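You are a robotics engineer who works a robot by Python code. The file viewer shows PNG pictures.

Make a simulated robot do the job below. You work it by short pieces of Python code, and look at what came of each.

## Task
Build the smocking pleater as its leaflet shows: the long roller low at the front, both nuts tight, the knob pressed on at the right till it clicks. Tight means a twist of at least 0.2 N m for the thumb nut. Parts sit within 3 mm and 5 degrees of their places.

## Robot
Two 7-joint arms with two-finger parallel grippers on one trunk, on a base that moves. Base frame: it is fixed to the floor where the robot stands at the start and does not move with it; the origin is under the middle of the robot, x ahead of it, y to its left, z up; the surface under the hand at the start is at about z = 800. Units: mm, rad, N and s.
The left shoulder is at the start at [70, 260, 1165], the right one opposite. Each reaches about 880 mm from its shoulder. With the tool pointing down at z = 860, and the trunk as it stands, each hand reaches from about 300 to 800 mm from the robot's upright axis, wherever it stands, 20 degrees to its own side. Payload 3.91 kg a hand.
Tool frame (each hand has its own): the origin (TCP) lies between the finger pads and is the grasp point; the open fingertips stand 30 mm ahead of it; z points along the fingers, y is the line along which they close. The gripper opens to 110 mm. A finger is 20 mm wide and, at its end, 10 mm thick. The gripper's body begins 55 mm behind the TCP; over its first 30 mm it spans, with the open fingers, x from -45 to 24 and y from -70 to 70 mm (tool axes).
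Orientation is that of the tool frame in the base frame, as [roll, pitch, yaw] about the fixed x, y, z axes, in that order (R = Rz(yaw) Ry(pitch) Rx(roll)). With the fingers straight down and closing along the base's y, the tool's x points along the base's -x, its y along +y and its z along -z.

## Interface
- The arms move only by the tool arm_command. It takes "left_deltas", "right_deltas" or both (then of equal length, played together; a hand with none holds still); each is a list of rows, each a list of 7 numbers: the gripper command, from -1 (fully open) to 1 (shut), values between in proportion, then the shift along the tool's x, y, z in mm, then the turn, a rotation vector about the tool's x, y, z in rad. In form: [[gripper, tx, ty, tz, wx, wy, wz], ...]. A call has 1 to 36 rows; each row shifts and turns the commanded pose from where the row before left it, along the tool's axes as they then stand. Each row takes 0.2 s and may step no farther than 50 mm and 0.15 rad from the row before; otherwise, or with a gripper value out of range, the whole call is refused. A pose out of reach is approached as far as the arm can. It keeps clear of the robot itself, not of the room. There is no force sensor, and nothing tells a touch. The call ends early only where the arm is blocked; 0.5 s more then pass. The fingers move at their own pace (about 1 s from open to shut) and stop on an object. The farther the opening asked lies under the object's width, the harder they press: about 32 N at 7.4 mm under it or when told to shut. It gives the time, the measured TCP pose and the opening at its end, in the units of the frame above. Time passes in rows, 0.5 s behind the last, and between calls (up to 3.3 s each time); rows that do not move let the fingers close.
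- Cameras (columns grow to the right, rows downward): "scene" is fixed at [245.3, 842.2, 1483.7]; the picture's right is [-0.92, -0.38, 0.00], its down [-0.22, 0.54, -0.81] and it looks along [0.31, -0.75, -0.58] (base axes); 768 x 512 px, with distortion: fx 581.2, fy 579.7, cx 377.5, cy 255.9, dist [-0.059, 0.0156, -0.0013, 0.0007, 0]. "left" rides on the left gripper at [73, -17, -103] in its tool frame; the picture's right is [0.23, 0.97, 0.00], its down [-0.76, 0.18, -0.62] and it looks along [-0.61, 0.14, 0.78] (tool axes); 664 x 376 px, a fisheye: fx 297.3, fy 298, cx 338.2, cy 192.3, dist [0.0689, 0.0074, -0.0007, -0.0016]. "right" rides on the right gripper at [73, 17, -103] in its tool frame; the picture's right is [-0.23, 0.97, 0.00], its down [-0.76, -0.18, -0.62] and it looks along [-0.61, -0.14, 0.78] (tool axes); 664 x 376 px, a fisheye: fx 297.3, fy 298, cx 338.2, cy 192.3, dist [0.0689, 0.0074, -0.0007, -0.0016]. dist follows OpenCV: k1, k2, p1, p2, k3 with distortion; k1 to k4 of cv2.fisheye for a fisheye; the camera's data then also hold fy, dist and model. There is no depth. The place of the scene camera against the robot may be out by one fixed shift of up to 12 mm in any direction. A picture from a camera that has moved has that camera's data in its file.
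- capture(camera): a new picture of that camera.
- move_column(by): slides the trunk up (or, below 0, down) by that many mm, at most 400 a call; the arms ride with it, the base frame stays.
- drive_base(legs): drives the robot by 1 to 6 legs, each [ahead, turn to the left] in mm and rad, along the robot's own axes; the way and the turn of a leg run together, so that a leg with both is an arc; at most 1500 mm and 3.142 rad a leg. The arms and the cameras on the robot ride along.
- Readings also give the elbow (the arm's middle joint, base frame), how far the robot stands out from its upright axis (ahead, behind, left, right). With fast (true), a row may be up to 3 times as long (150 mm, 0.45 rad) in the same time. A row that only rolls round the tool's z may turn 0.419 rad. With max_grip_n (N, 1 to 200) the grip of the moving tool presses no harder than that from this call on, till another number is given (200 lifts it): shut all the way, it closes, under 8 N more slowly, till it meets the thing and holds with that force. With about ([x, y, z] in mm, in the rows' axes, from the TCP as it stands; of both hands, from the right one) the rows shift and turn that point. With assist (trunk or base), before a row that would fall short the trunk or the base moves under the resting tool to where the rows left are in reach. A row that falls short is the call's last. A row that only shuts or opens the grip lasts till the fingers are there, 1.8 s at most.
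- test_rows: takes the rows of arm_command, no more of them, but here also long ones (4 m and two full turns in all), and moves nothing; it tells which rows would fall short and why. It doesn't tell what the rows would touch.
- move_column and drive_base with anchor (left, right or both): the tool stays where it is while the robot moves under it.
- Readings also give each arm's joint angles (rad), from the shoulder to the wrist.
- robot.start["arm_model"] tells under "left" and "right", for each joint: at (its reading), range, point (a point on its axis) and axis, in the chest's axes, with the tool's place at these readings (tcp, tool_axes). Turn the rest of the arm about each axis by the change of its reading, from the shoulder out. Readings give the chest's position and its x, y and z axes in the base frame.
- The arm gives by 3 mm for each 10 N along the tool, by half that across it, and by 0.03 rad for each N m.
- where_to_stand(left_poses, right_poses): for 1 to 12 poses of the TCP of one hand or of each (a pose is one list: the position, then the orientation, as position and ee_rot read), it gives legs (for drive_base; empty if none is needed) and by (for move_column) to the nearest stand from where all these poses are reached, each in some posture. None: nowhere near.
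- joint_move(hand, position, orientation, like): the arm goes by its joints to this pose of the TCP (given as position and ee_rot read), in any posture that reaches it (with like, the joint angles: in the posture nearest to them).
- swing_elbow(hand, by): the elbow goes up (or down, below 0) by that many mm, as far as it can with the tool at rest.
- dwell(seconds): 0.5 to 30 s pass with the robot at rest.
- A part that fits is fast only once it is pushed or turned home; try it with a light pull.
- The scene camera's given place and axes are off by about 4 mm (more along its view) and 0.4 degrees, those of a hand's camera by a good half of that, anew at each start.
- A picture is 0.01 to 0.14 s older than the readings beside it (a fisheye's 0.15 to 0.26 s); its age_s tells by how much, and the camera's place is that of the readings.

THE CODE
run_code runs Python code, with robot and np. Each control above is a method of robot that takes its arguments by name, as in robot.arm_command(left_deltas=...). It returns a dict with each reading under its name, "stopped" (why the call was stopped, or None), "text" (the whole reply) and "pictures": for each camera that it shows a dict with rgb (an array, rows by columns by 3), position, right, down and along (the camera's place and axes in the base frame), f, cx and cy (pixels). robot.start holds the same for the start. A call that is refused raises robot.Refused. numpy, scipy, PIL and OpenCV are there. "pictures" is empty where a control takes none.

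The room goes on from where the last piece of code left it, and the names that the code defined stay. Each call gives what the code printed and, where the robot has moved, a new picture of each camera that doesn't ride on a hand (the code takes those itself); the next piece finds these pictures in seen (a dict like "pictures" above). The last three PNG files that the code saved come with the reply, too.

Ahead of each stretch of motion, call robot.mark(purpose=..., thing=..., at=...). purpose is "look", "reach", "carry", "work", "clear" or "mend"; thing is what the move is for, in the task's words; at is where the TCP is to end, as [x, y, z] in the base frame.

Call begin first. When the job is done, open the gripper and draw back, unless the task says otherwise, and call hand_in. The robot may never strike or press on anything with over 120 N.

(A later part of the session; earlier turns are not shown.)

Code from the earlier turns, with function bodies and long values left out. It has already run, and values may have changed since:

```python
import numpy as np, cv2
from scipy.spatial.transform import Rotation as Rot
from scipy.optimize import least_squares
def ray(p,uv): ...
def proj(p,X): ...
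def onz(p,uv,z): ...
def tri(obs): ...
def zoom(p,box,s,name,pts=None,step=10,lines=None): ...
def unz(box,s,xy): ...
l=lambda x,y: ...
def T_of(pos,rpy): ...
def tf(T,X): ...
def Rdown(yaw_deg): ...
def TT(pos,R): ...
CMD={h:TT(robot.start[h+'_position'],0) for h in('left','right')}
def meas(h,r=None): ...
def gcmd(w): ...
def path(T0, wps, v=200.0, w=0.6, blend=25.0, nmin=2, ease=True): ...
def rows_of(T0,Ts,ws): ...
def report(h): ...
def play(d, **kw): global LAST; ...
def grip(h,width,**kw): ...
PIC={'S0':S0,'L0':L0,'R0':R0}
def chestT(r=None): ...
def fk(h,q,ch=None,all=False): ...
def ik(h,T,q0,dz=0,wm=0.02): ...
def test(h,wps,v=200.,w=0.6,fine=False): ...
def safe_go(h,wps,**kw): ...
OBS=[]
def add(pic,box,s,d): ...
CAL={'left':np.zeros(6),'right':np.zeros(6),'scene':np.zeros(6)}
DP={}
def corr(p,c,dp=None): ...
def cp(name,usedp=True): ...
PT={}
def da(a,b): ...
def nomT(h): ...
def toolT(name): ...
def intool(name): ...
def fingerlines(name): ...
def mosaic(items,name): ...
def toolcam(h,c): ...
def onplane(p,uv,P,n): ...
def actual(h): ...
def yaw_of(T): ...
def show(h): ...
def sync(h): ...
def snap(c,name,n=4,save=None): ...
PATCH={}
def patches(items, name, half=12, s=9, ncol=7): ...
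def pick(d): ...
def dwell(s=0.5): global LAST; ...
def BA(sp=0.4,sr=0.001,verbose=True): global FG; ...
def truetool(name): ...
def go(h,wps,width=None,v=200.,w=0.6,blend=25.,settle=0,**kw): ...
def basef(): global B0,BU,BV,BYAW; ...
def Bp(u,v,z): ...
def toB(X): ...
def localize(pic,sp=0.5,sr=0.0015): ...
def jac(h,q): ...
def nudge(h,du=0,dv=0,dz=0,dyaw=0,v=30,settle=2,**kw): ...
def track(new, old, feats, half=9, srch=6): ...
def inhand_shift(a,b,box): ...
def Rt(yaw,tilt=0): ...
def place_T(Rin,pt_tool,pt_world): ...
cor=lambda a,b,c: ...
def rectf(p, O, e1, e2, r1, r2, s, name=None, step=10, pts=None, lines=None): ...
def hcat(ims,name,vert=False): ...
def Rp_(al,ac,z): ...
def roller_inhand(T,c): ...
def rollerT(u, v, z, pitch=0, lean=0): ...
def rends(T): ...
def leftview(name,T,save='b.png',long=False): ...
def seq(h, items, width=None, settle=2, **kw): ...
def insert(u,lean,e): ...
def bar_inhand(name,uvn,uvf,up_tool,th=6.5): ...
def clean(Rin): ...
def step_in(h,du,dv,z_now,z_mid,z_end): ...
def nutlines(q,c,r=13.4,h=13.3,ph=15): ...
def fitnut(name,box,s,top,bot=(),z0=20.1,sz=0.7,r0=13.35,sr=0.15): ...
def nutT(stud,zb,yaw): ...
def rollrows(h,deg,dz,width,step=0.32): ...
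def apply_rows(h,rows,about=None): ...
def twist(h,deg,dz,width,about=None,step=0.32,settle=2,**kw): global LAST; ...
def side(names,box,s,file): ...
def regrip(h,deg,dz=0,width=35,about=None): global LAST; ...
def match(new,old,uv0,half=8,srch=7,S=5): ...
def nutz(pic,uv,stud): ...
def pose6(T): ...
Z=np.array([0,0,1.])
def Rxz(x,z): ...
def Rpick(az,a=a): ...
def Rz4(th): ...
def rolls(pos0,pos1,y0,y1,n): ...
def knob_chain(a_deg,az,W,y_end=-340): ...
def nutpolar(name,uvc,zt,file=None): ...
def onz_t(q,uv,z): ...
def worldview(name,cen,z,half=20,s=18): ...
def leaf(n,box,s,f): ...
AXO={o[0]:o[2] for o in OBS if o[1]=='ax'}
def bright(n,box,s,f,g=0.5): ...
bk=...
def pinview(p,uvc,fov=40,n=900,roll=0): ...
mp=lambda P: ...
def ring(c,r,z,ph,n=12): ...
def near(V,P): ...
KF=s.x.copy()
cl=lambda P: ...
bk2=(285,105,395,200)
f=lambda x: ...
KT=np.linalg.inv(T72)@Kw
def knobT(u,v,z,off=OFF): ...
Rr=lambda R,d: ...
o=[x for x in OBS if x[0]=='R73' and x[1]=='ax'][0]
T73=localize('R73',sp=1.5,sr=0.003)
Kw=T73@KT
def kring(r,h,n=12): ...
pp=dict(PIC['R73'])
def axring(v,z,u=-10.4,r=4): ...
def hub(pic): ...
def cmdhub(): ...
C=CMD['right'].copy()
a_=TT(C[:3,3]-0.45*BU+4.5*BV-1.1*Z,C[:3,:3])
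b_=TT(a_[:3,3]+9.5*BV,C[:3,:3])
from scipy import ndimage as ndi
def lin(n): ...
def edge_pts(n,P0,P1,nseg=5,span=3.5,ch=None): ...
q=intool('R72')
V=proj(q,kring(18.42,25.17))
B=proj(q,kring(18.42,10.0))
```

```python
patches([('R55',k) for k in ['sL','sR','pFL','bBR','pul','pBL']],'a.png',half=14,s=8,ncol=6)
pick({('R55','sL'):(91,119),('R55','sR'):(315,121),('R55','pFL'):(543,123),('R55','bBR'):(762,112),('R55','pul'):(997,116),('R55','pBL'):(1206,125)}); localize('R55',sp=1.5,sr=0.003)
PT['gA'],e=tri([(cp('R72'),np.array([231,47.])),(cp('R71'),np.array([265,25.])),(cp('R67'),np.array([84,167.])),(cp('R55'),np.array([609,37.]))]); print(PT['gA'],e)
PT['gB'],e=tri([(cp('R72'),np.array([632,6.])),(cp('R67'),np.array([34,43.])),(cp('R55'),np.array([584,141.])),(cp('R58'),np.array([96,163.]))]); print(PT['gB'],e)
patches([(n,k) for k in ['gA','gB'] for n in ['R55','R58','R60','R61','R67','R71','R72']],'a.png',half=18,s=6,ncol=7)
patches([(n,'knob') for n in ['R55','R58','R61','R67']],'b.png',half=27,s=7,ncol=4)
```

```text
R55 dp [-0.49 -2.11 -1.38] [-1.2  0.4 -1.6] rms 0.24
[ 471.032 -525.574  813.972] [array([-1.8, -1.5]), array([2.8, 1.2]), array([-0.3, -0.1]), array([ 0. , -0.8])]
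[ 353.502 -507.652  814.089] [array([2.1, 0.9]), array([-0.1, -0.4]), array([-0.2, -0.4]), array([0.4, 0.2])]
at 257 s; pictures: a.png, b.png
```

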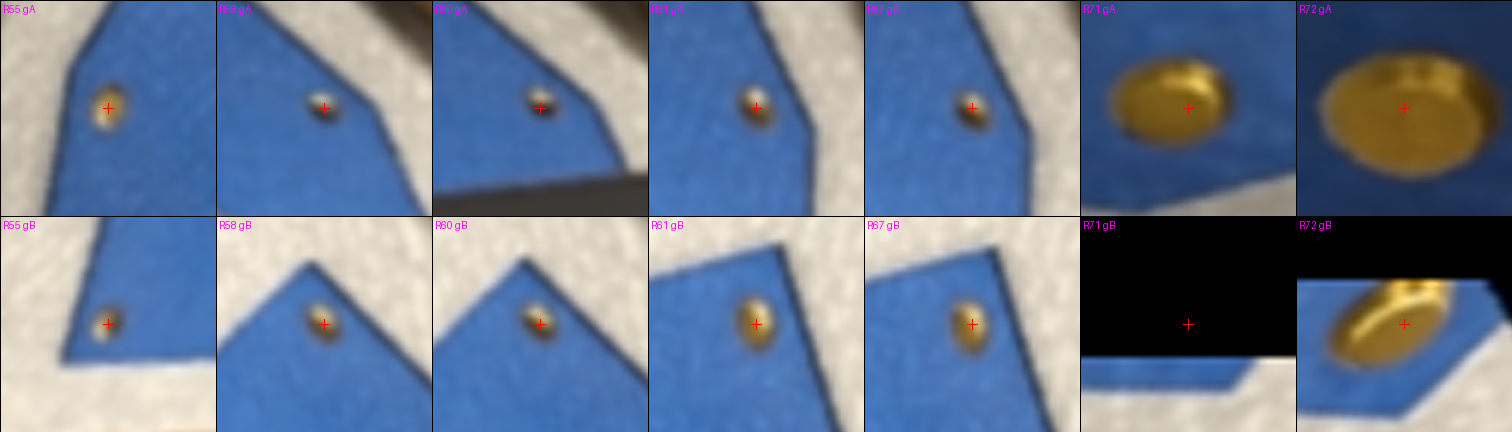

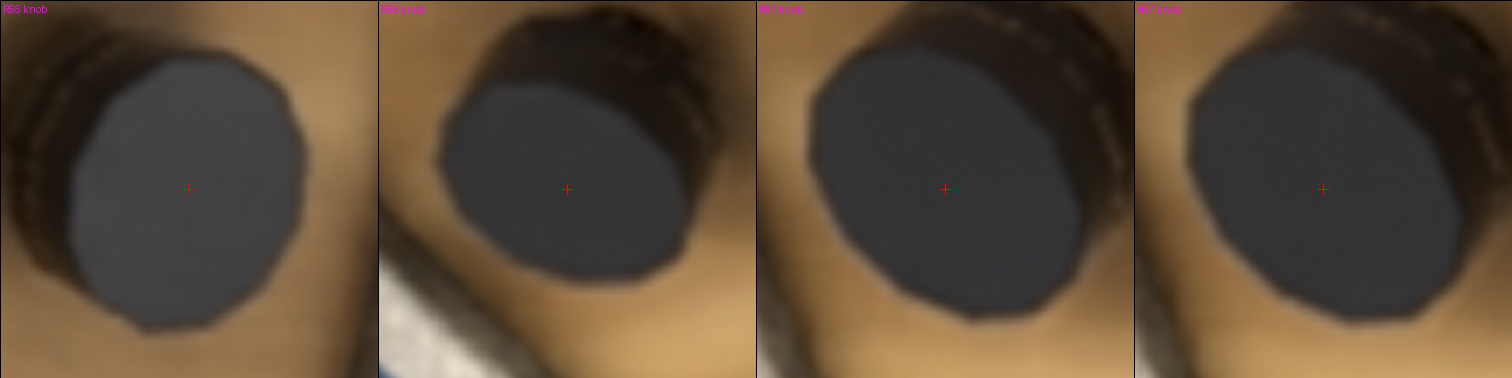

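```python
KV={}
raw={'R55':[(228,52),(283,88),(308,152),(301,228),(263,292),(208,327),(147,334),(93,298),(70,237),(76,166),(112,98),(170,60)],
'R67':[(1189,102),(1238,57),(1300,48),(1368,72),(1427,135),(1461,218),(1452,285),(1418,316),(1350,324),(1280,292),(1222,238),(1187,165)],
'R61':[(811,100),(858,54),(920,44),(990,70),(1048,132),(1082,215),(1073,282),(1038,314),(972,321),(900,290),(843,235),(809,162)],
'R58':[(438,160),(447,115),(487,85),(548,84),(612,105),(665,155),(689,205),(680,255),(643,283),(582,285),(520,263),(462,215)]}
for n,P in raw.items():
    uv,a_,b_,s_=PATCH[(n,'knob')]; KV[n]=uv+(np.array(P,float)-[a_,b_])/s_
KV['R71']=unz(bk,10,[(212,605),(254,662),(350,692),(490,692),(635,665),(757,610),(822,548),(805,480),(712,430),(560,428),(395,466),(258,538)])
KV['R72']=unz(bk2,10,[(180,660),(222,707),(345,728),(522,715),(705,680),(848,625),(925,565),(912,508),(800,474),(598,476),(378,520),(218,590)])
patches([(n,k) for k in ['gA','gB'] for n in ['R55','R58','R60','R61','R67','R71','R72']],'a.png',half=18,s=6,ncol=7)
pick({('R55','gA'):(110,107),('R58','gA'):(323,108),('R60','gA'):(540,105),('R61','gA'):(756,108),('R67','gA'):(972,112),('R71','gA'):(1169,108),('R72','gA'):(1405,122),
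      ('R55','gB'):(108,324),('R58','gB'):(323,323),('R60','gB'):(540,322),('R61','gB'):(757,324),('R67','gB'):(970,327),('R72','gB'):(1390,330)})
pics=['R53','R55','R58','R60','R61','R67','R69','R70','R71','R72','R73','R74']
obs=[o for o in OBS if o[0] in pics and o[1]!='knob']+[(n,'ax',uv) for n,uv in AXO.items()]
keys=sorted({o[1] for o in obs}); free={'gA','gB','ax'}
def solve(rprior=None,contact=False):
    def un(x):
        D={n:x[6*i:6*i+6] for i,n in enumerate(pics)}; o=6*len(pics)
        P={k:PT[k]+x[o+3*i:o+3*i+3] for i,k in enumerate(keys)}; return D,P,x[o+3*len(keys):]
    def f(x):
        D,P,kk=un(x); cams={n:corr(PIC[n],CAL['right'],D[n]) for n in pics}; r=[]
        for n,k,uv in obs: r.append((proj(cams[n],P[k])[0]-uv)/(0.8 if (n in('R71','R72') and k[0]=='g') else 0.4))
        for n,uv in KV.items():
            c=kk[:2]+(kk[5:7] if n=='R72' else 0); r.append(near(proj(cams[n],ring(c,kk[3],kk[2],kk[4]+(kk[7] if n=='R72' else 0))),uv)/0.8)
        for n in pics: r.append(D[n]/np.r_[[1.5]*3,[0.003]*3])
        for k in keys: r.append((P[k]-PT[k])/(10 if k in free else 0.35))
        r.append([kk[5]/1.5,kk[6]/0.3,kk[7]/0.03])
        if rprior: r.append([(kk[3]-rprior)/0.05])
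        return np.concatenate(r)
    x0=np.r_[np.concatenate([DP.get(n,np.zeros(6)) for n in pics]),np.zeros(3*len(keys)),KF[:5],0,0,0]
    s=least_squares(f,x0,x_scale='jac',loss='soft_l1',f_scale=2); D,P,kk=un(s.x)
    def tt(n):
        T=toolT(n); d=D[n]; R=Rot.from_rotvec(d[3:]).as_matrix(); c=PIC[n]['position']; return TT(c+d[:3]+R@(T[:3,3]-c),R@T[:3,:3])
    Kw=TT([kk[0]+kk[5],kk[1]+kk[6],kk[2]-25.17*kk[3]/18.42],Rxz(np.array([np.cos(kk[4]+kk[7]),np.sin(kk[4]+kk[7]),0]),-Z)); KTn=np.linalg.inv(tt('R72'))@Kw
    print('cost',round(s.cost,1),'knob',kk.round(2),'tip z',Kw[2,3].round(2),'ax',toB(P['ax']).round(2),'\n  R72 dp',D['R72'][:3].round(2),'tip in tool',KTn[:3,3].round(2),KTn[:3,2].round(4),'\n  hub R73',toB((tt('R73')@KTn)[:3,3]).round(2),'R74',toB((tt('R74')@KTn)[:3,3]).round(2))
    return D,P,kk,KTn
r1=solve(); r2=solve(18.8)
```

```text
cost 68.6 knob [ 466.02 -442.28  825.14   18.51   -0.36    0.51   -0.06   -0.  ] tip z 799.84 ax [ -10.28 -116.15  831.68] 
  R72 dp [-0.72  0.31 -0.7 ] tip in tool [12.71  0.35 36.89] [ 0.644 -0.001  0.765] 
  hub R73 [  -9.84 -124.47  830.79] R74 [ -10.01 -116.55  829.35]
cost 72.1 knob [ 466.09 -442.46  825.03   18.73   -0.36    0.56    0.     -0.  ] tip z 799.45 ax [ -10.29 -116.15  831.66] 
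  R72 dp [-0.73 -0.26 -0.77] tip in tool [12.66  0.29 37.48] [ 0.645 -0.001  0.764] 
  hub R73 [  -9.89 -124.1   830.44] R74 [ -10.06 -116.18  829.  ]
at 257 s; pictures: a.png
```

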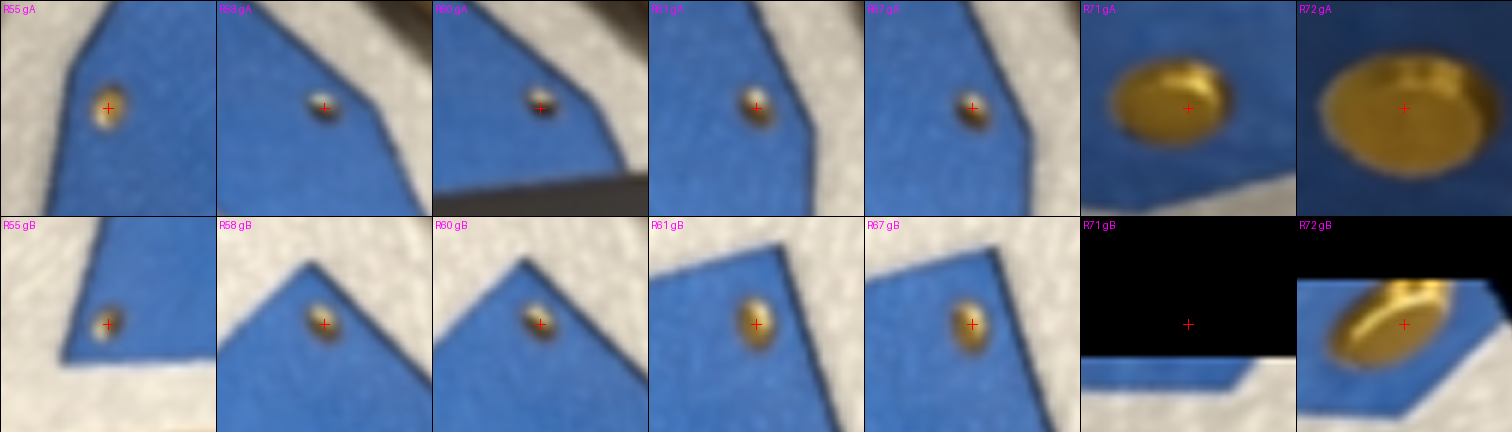

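```python
D,P,kk,KT2=r2
for n in pics: DP[n]=D[n]
for k in keys: PT[k]=P[k]
KT_old=KT.copy(); KT=KT2.copy(); KT[:3,3]=0.3*r1[3][:3,3]+0.7*KT2[:3,3]; AXB=toB(PT['ax'])
print(hub('R74'),cmdhub(),AXB)
C=CMD['right'].copy()
a_=TT(C[:3,3]-6.5*BV,C[:3,:3]); b_=TT(a_[:3,3]-1.8*BV-0.2*BU+2.2*Z,C[:3,:3])
robot.mark(purpose='mend',thing='knob',at=[float(x) for x in b_[:3,3]])
seq('right',[(a_,2),(b_,2)],settle=2)
snap('right','R75',save='a.png'); show('right')
track('R75','R74',['pFR','bBR','bFR']); localize('R75',sp=1.5,sr=0.003); print(hub('R75'),cmdhub())
print(inhand_shift('R73','R75',(305,125,368,160)))
side(['R74','R75'],(285,45,395,190),6,'b.png')
```

```text
(array([ -10.05, -116.3 ,  829.12]), array([ 0.004, -0.005])) [ -12.41 -109.71  827.22] [ -10.286 -116.153  831.664]
right t 258.7 pos [ 399.4 -336.7  844.4] err [ 1.2 -1.   0.7] rot [-0.    -0.002  0.002] w 36.5 q [1.517, 1.616, -2.098, 2.094, -0.452, 0.363, -2.354] stop None
right actual [ 399.32 -335.15  844.69] yaw -102.01 err [1.14 0.55 0.95] [-3.2 -1.3  1.9]
R75 dp [ 1.02 -0.76  0.86] [ 0.1  1.  -2.3] rms 0.13
(array([ -10.47, -117.77,  831.13]), array([-0.002, -0.002])) [ -12.61 -118.01  829.42]
in-hand shift px [0. 0.] 0.99
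[0. 0.]
at 259 s; pictures: scene, a.png, b.png
```

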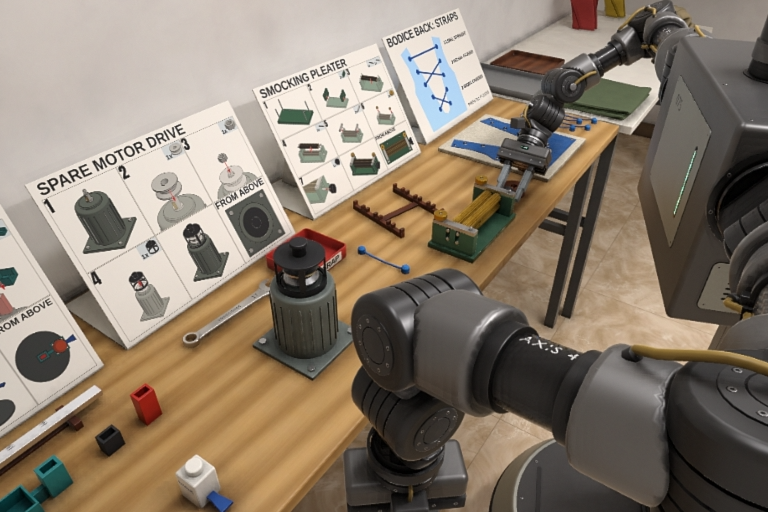

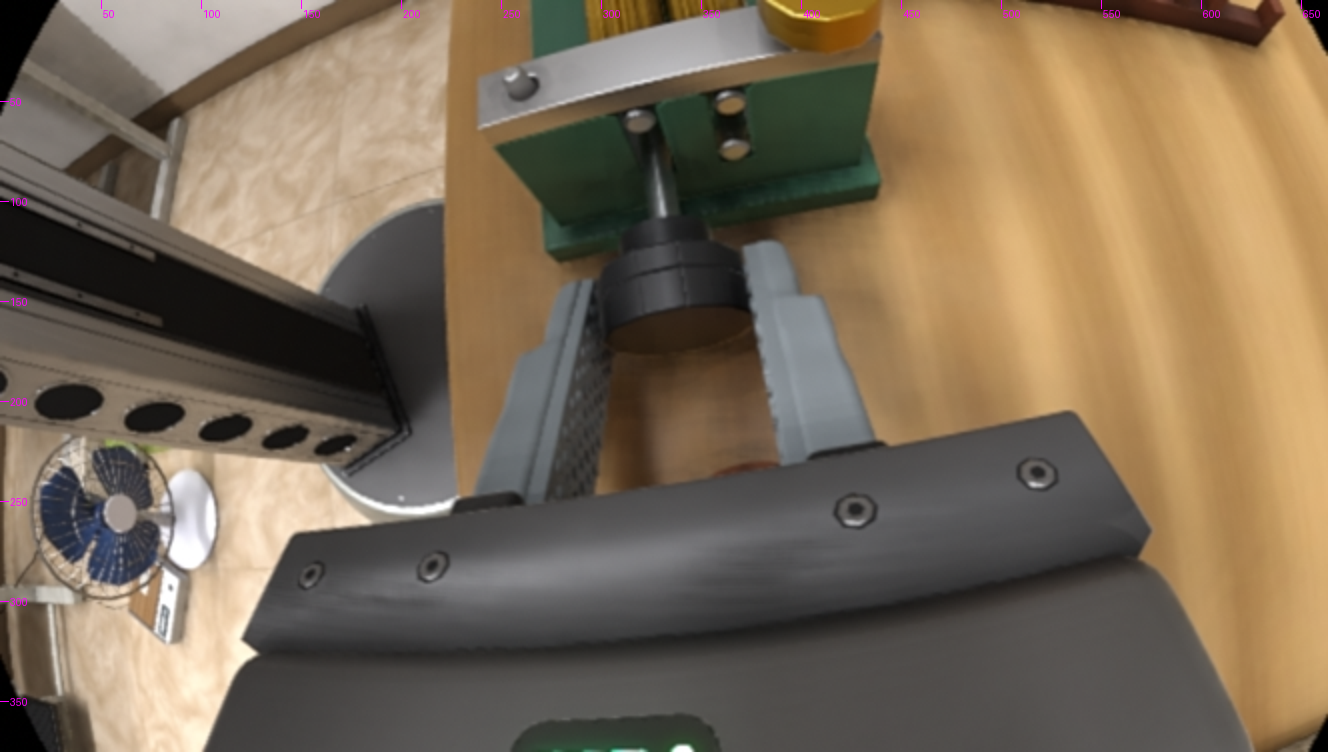

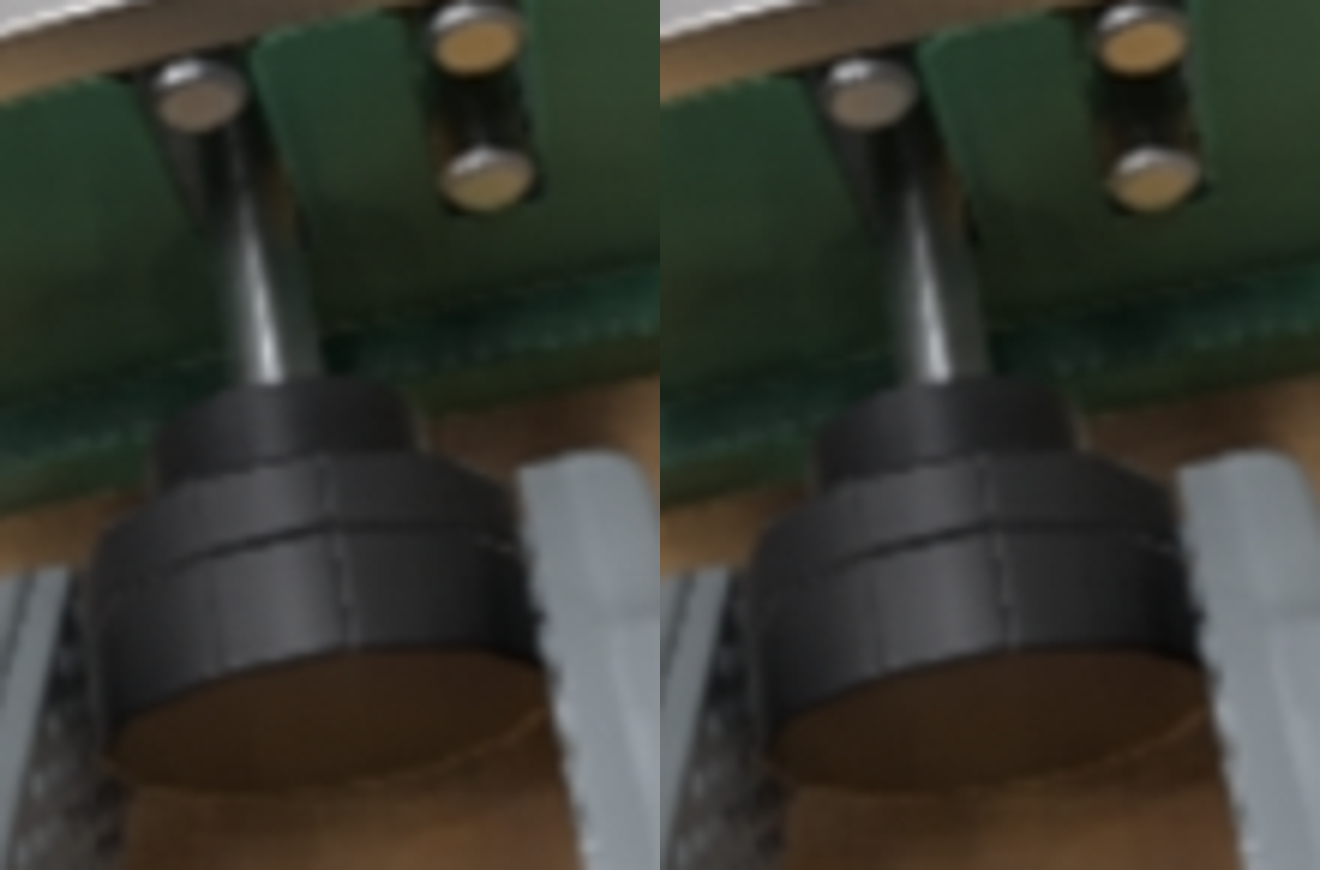

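```python
C=CMD['right'].copy()
a_=TT(C[:3,3]+0.15*BU+0.8*BV+0.3*Z,C[:3,:3]); b_=TT(a_[:3,3]+5.2*BV,C[:3,:3])
robot.mark(purpose='work',thing='knob',at=[float(x) for x in b_[:3,3]+11.5*BV])
seq('right',[(a_,1),(b_,4)],settle=2)
snap('right','R76',save='a.png'); show('right')
track('R76','R75',['pFR','bBR','bFR']); localize('R76',sp=1.5,sr=0.003); print(hub('R76'),cmdhub())
print(inhand_shift('R73','R76',(305,125,368,160)))
side(['R75','R76'],(285,45,395,190),6,'b.png')
```

```text
right t 260.2 pos [ 400.7 -331.8  845. ] err [ 1.1 -1.9  1. ] rot [-0.    -0.002  0.002] w 36.5 q [1.515, 1.606, -2.096, 2.101, -0.447, 0.353, -2.344] stop None
right actual [ 400.52 -330.04  846.18] yaw -102.26 err [ 0.9  -0.17  2.13] [-0.8 -0.5 -1. ]
R76 dp [ 1.63 -1.9   0.49] [-0.7  0.4 -1.4] rms 0.1
(array([  -9.43, -113.58,  832.27]), array([-0.001, -0.001])) [ -12.46 -112.01  829.72]
in-hand shift px [0. 0.] 0.99
[0. 0.]
at 260 s; pictures: scene, a.png, b.png
```

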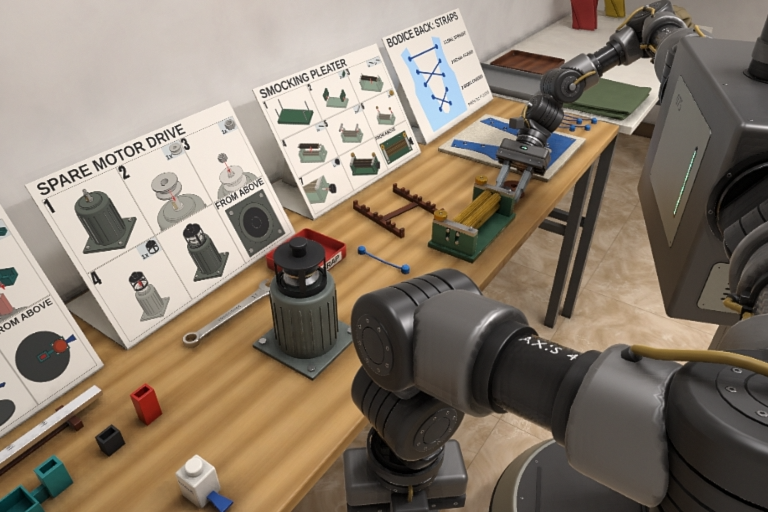

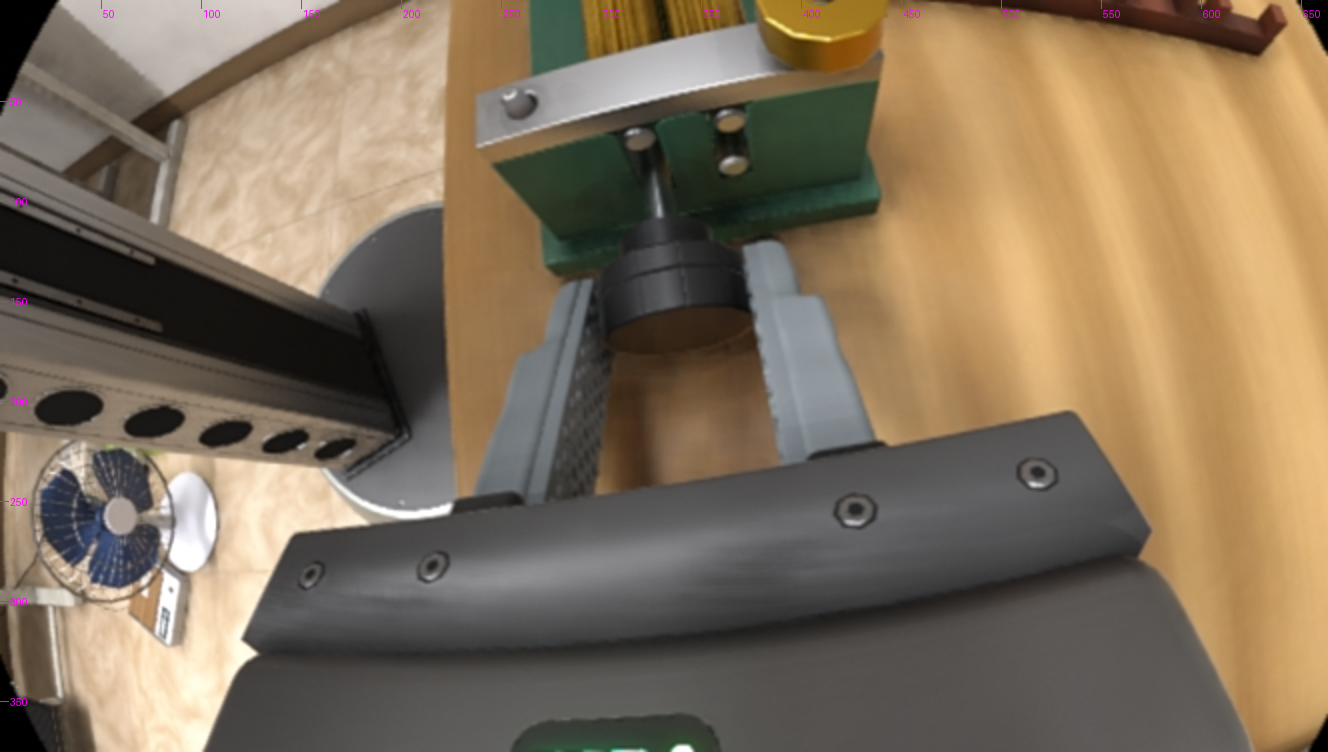

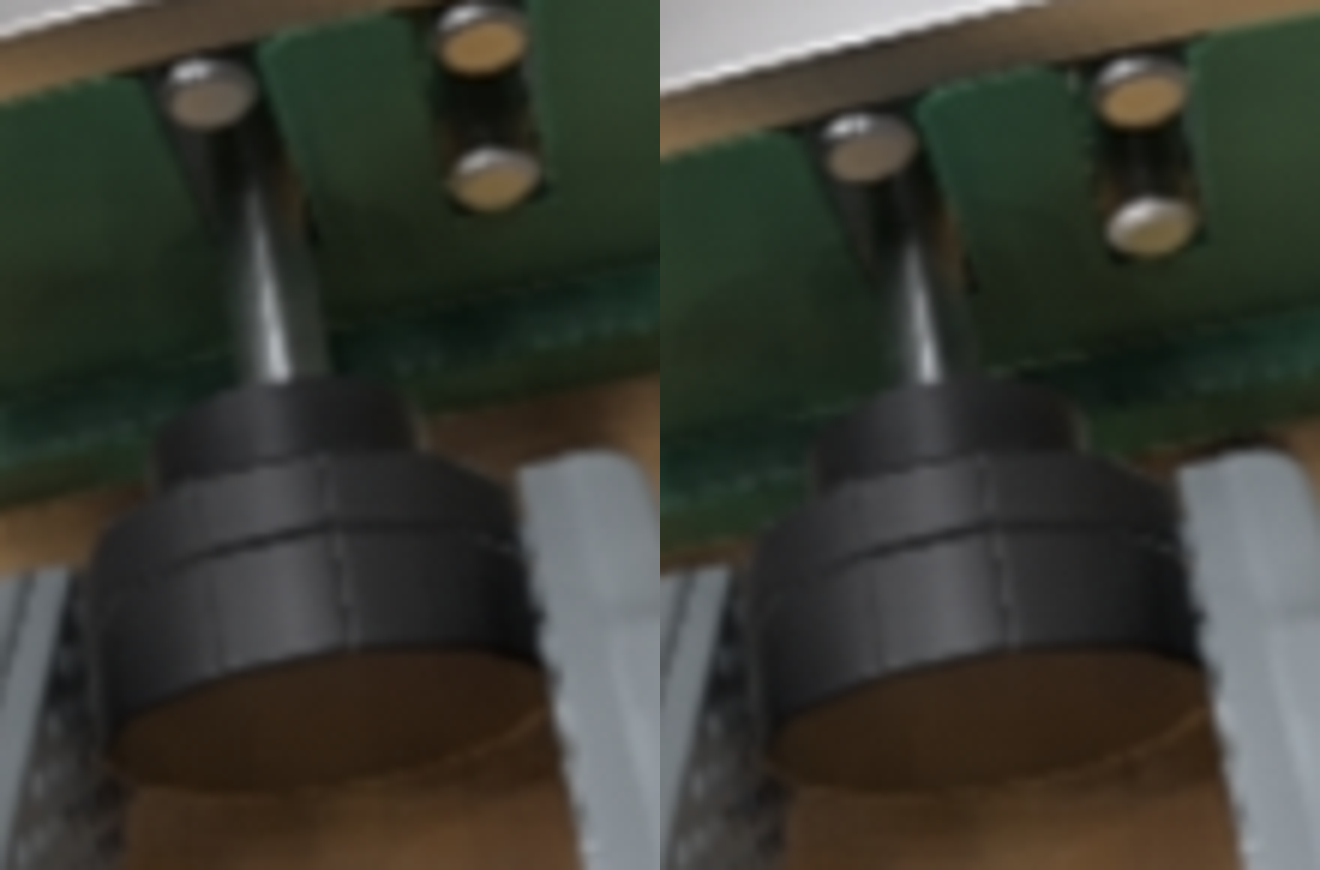

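```python
C=CMD['right'].copy()
b_=TT(C[:3,3]-0.6*BU+8*BV-0.5*Z,C[:3,:3])
seq('right',[(b_,4)],settle=2)
snap('right','R77',save='a.png'); show('right')
track('R77','R76',['pFR','bBR','bFR']); localize('R77',sp=1.5,sr=0.003); print(hub('R77'),cmdhub())
print(inhand_shift('R73','R77',(305,125,368,160)))
side(['R76','R77'],(285,45,395,190),6,'b.png')
```

```text
right t 261.5 pos [ 403.8 -323.9  845.9] err [ 3.1 -2.   2.4] rot [ 0.    -0.003 -0.002] w 36.5 q [1.508, 1.588, -2.096, 2.11, -0.429, 0.333, -2.328] stop None
right actual [ 405.03 -322.62  845.75] yaw -102.01 err [ 4.28 -0.69  2.2 ] [-1.3 -2.6  0.7]
R77 dp [-0.68 -0.89  0.78] [-5.   0.8  1.1] rms 1.19
(array([  -9.22, -105.5 ,  831.82]), array([-0.005, -0.005])) [ -13.06 -104.01  829.22]
in-hand shift px [0. 0.] 0.98
[0. 0.]
at 262 s; pictures: scene, a.png, b.png
```

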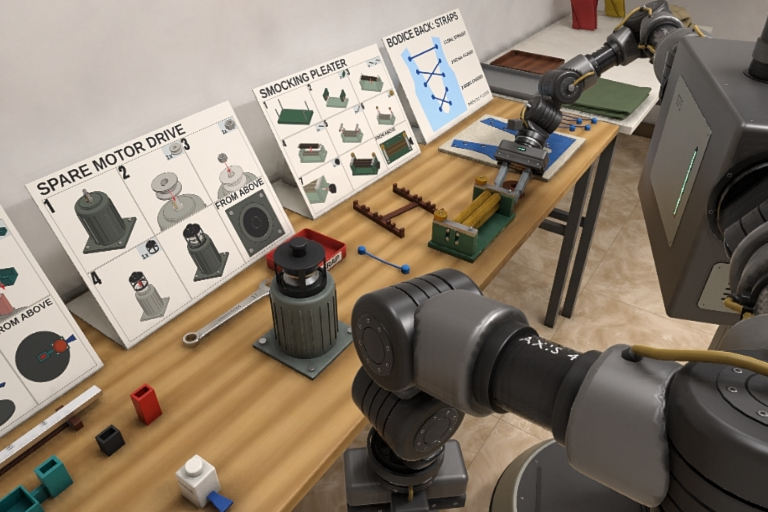

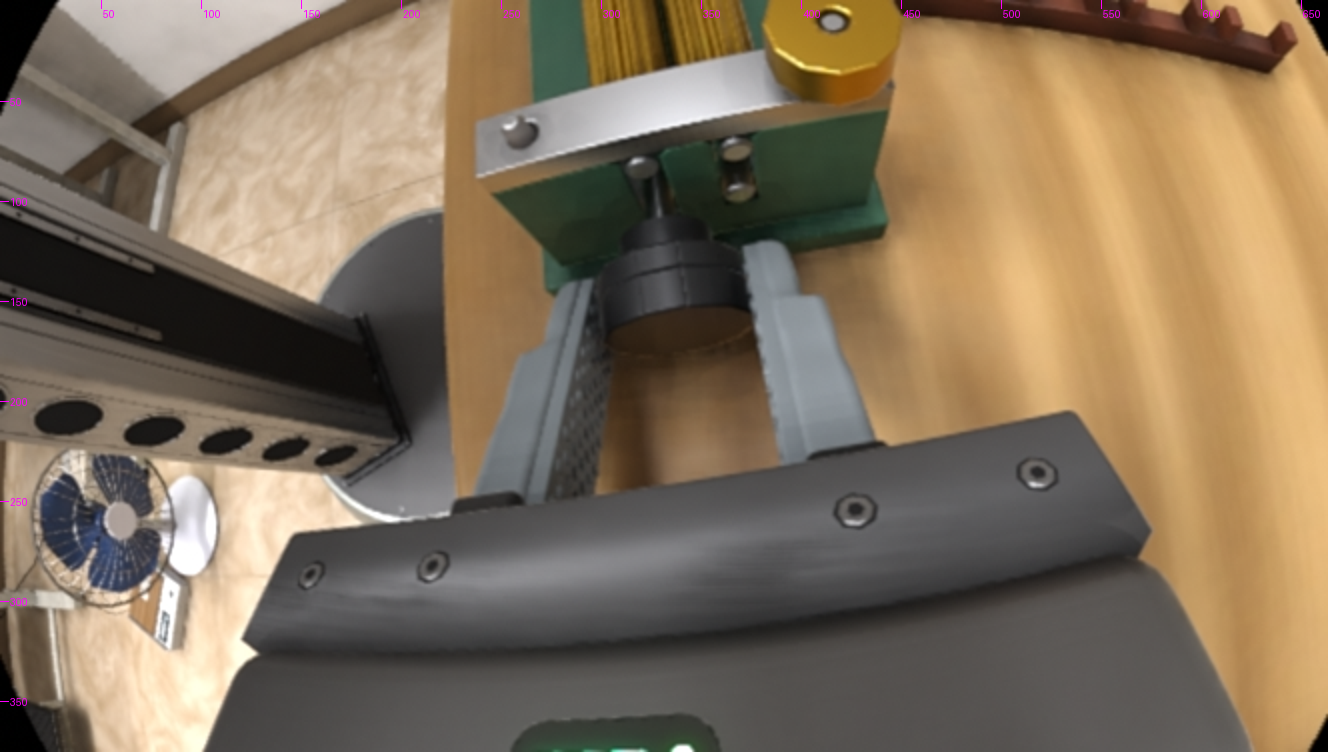

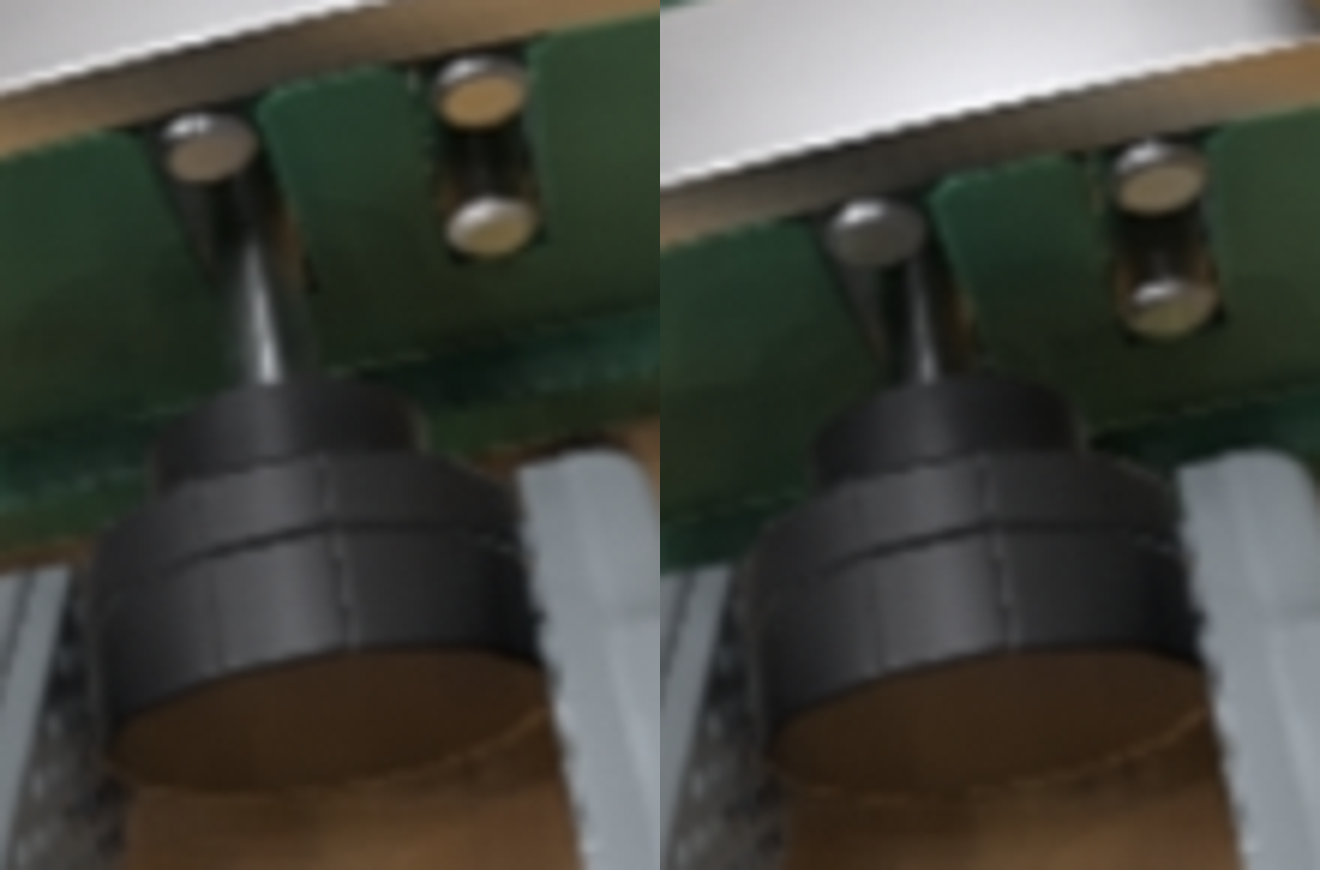

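```python
OBS[:]=[o for o in OBS if not(o[0]=='R77' and o[1]=='bFR')]
patches([('R77',k) for k in ['pFR','pBR','bBR']],'c.png',half=14,s=10,ncol=3)
C=CMD['right'].copy()
b_=TT(C[:3,3]+0.8*BU+10.5*BV-0.6*Z,C[:3,:3])
seq('right',[(b_,6)],settle=2)
snap('right','R78',save='a.png'); show('right')
add('R77',(0,0,664,376),2,{'pBR':(833,21)})
localize('R77',sp=1.5,sr=0.003); print(hub('R77'))
track('R78','R77',['pFR','bBR','pBR']); localize('R78',sp=1.5,sr=0.003); print(hub('R78'),cmdhub())
print(inhand_shift('R73','R78',(305,125,368,160)))
side(['R77','R78'],(285,45,395,190),6,'b.png')
```

```text
right t 263.2 pos [ 404.4 -319.3  845.8] err [ 0.6 -7.5  2.9] rot [-0.002 -0.003 -0.005] w 36.5 q [1.503, 1.578, -2.093, 2.122, -0.419, 0.312, -2.311] stop None
right actual [ 404.14 -317.36  846.07] yaw -102.33 err [ 0.37 -5.51  3.12] [-0.5 -3.5 -5.6]
R77 dp [-1.44 -0.43 -0.09] [-2.5  0.1 -4.6] rms 0.45
(array([  -9.66, -104.77,  831.12]), array([ 0.001, -0.002]))
R78 dp [ 0.07 -1.19 -0.02] [-2.2 -0.5 -6.1] rms 0.43
(array([  -9.6 , -100.14,  831.57]), array([ 0.009, -0.001])) [-12.26 -93.51 828.62]
in-hand shift px [0.25 0.  ] 0.97
[0.25 0.  ]
at 263 s; pictures: scene, c.png, a.png, b.png
```

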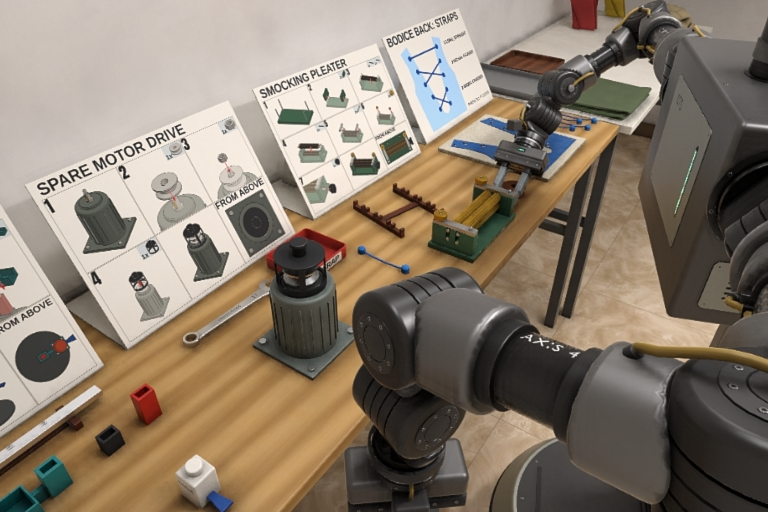

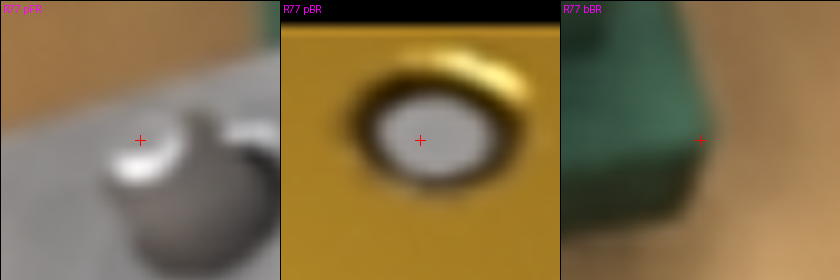

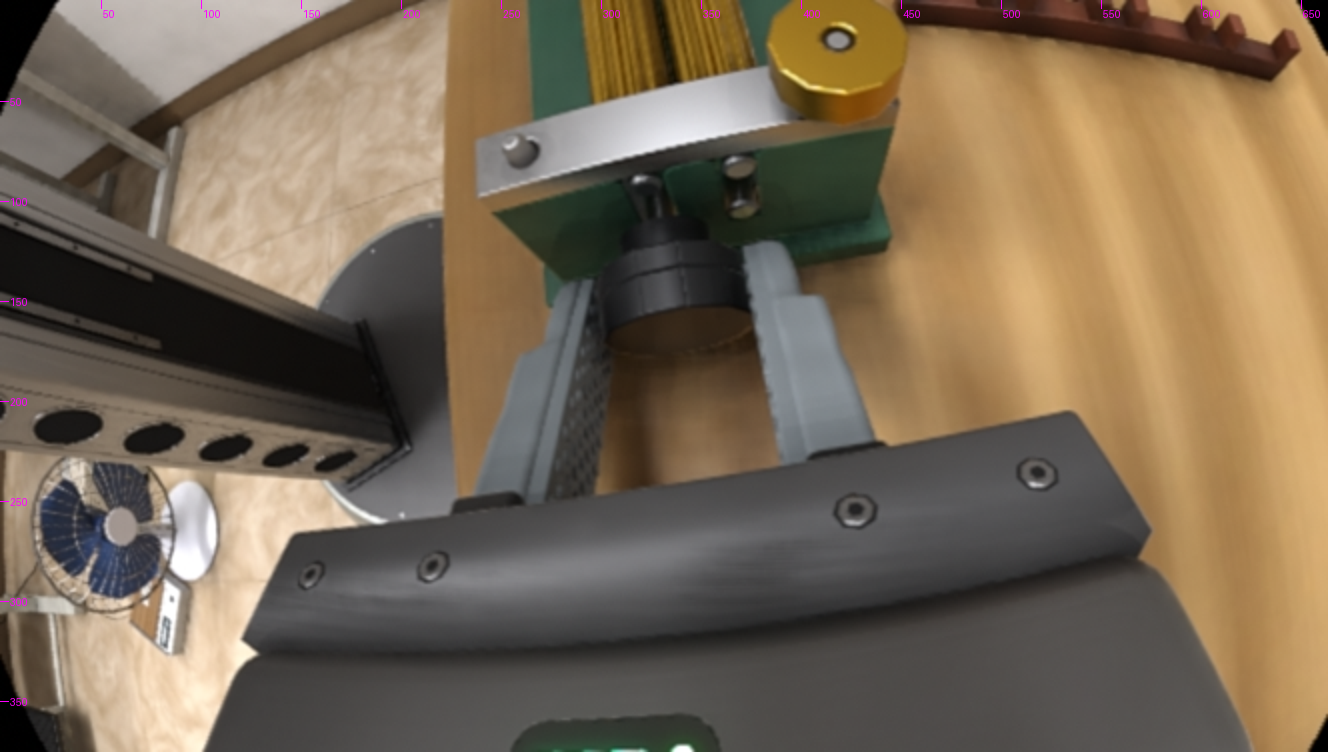

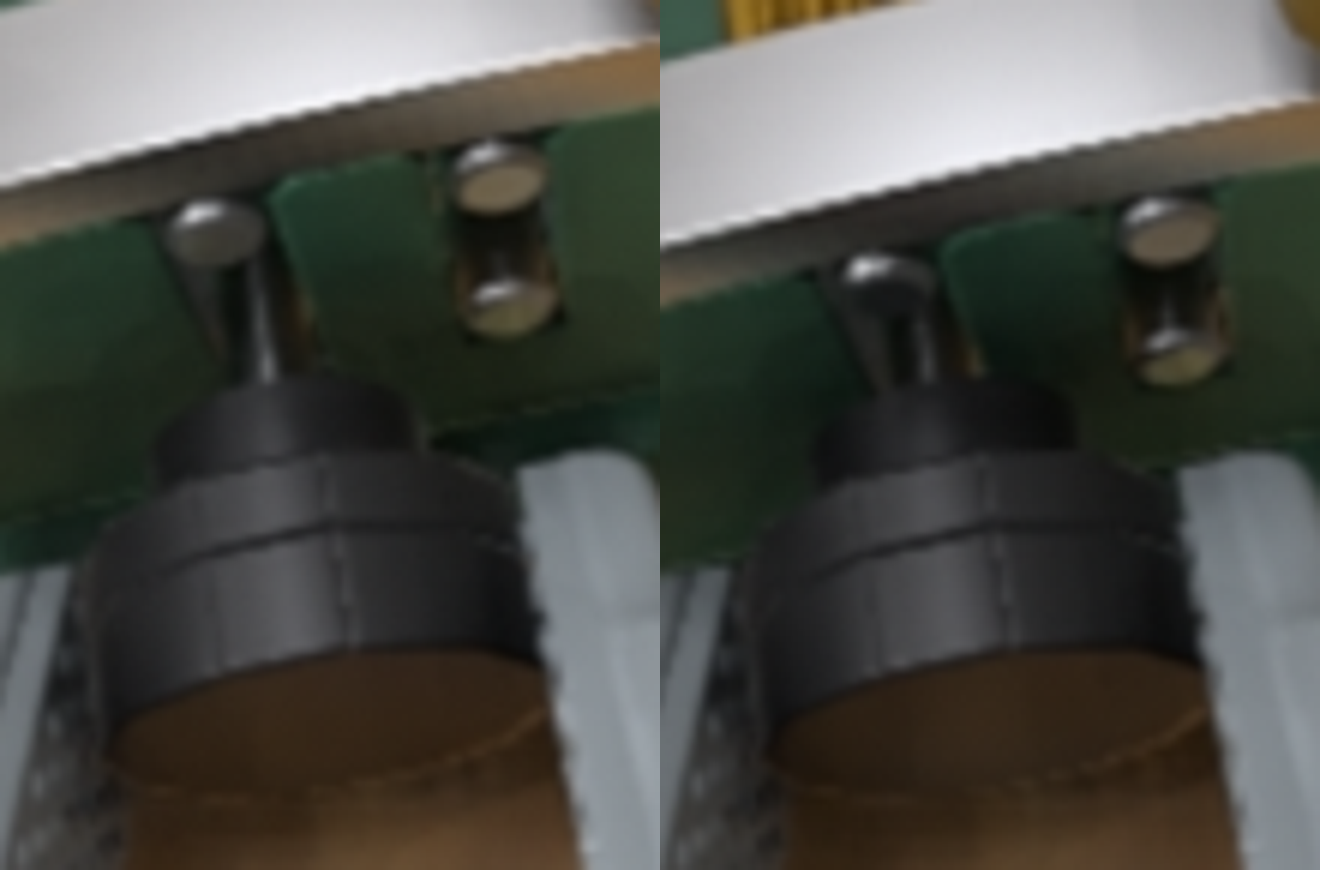

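```python
C=CMD['right'].copy()
b_=TT(C[:3,3]-10.0*BV+1.3*Z,C[:3,:3])
seq('right',[(b_,4)],settle=2)
snap('right','R79',save='a.png'); show('right')
track('R79','R78',['pFR','bBR','pBR']); localize('R79',sp=1.5,sr=0.003); print(hub('R79'),cmdhub())
print(inhand_shift('R73','R79',(305,125,368,160)))
side(['R77','R78','R79'],(285,45,395,190),5,'b.png')
```

```text
right t 264.5 pos [ 404.4 -321.1  846.8] err [2.8 0.5 2.6] rot [-0.001 -0.002 -0.004] w 36.5 q [1.497, 1.587, -2.087, 2.117, -0.426, 0.325, -2.321] stop None
right actual [ 403.69 -319.26  846.57] yaw -102.34 err [2.06 2.36 2.32] [-1.1 -0.6 -2.6]
R79 dp [ 0.29 -1.15 -0.48] [-2.6 -0.8 -5.8] rms 0.47
(array([  -9.54, -102.08,  831.54]), array([ 0.006, -0.003])) [ -12.26 -103.51  829.92]
in-hand shift px [0.   0.25] 0.97
[0.   0.25]
at 265 s; pictures: scene, a.png, b.png
```

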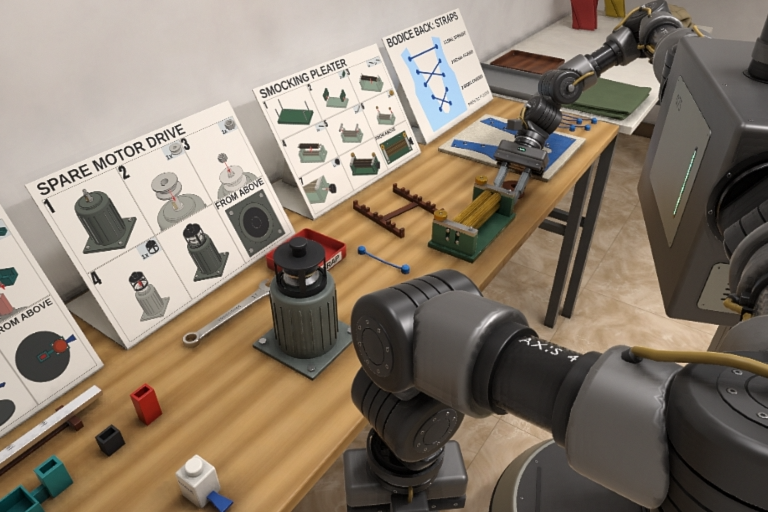

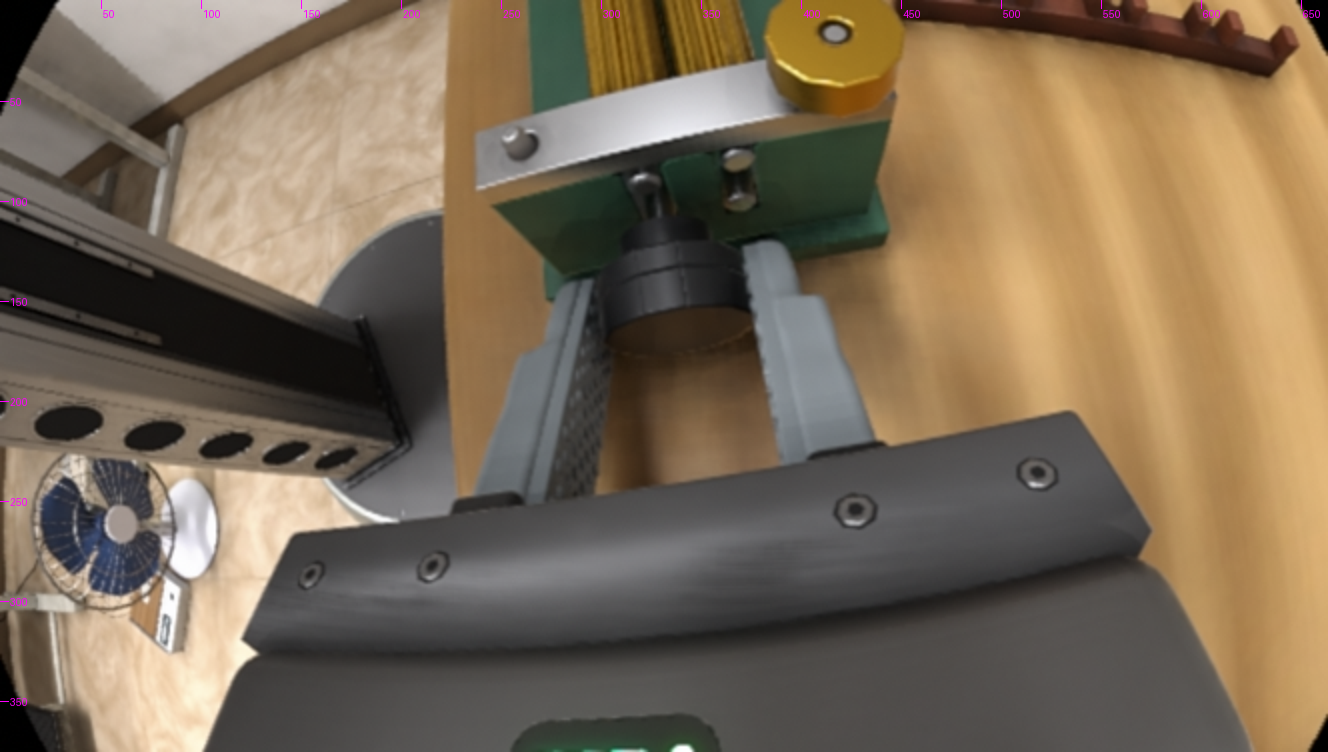

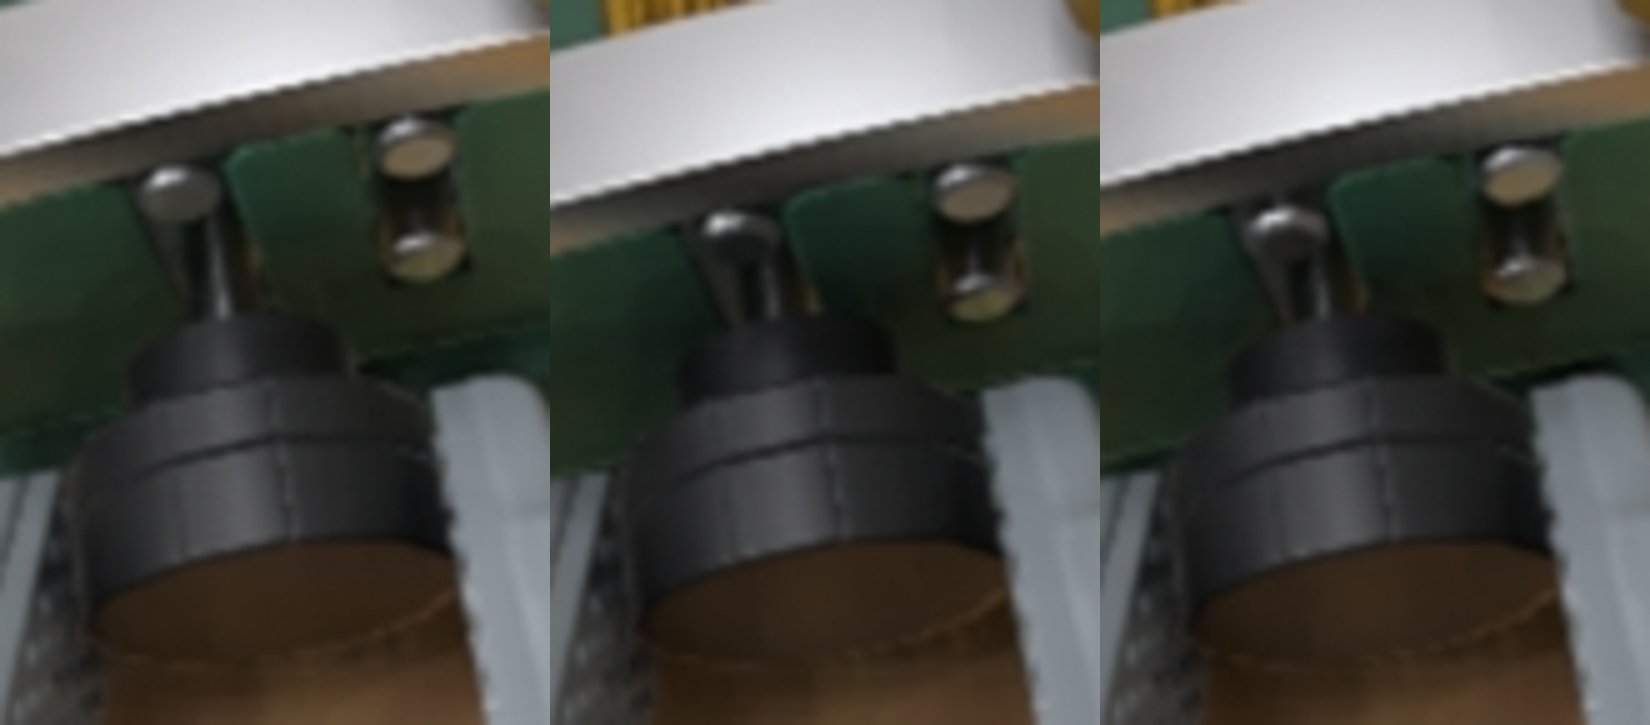

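```python
C=CMD['right'].copy()
b_=TT(C[:3,3]-2.0*BV+0.5*Z,C[:3,:3])
seq('right',[(b_,2)],settle=2)
snap('right','R80',save='a.png'); show('right')
track('R80','R79',['pFR','bBR','pBR']); localize('R80',sp=1.5,sr=0.003); print(hub('R80'),cmdhub())
print(inhand_shift('R73','R80',(305,125,368,160)))
side(['R78','R79','R80'],(285,45,395,190),5,'b.png')
```

```text
right t 265.5 pos [ 401.9 -325.9  846.4] err [ 0.7 -2.3  1.7] rot [-0.005 -0.001 -0.002] w 36.5 q [1.499, 1.595, -2.084, 2.114, -0.436, 0.332, -2.328] stop None
right actual [ 403.31 -325.09  845.29] yaw -102.38 err [ 2.11 -1.52  0.54] [-3.9  0.2 -3.1]
lost pBR 0.7392597198486328
R80 dp [-0.15 -1.16  1.5 ] [-0.9  1.2 -1.7] rms 0.11
(array([  -9.67, -107.89,  832.26]), array([ 0.002, -0.004])) [ -12.26 -105.51  830.42]
in-hand shift px [0.25 0.25] 0.98
[0.25 0.25]
at 265 s; pictures: scene, a.png, b.png
```

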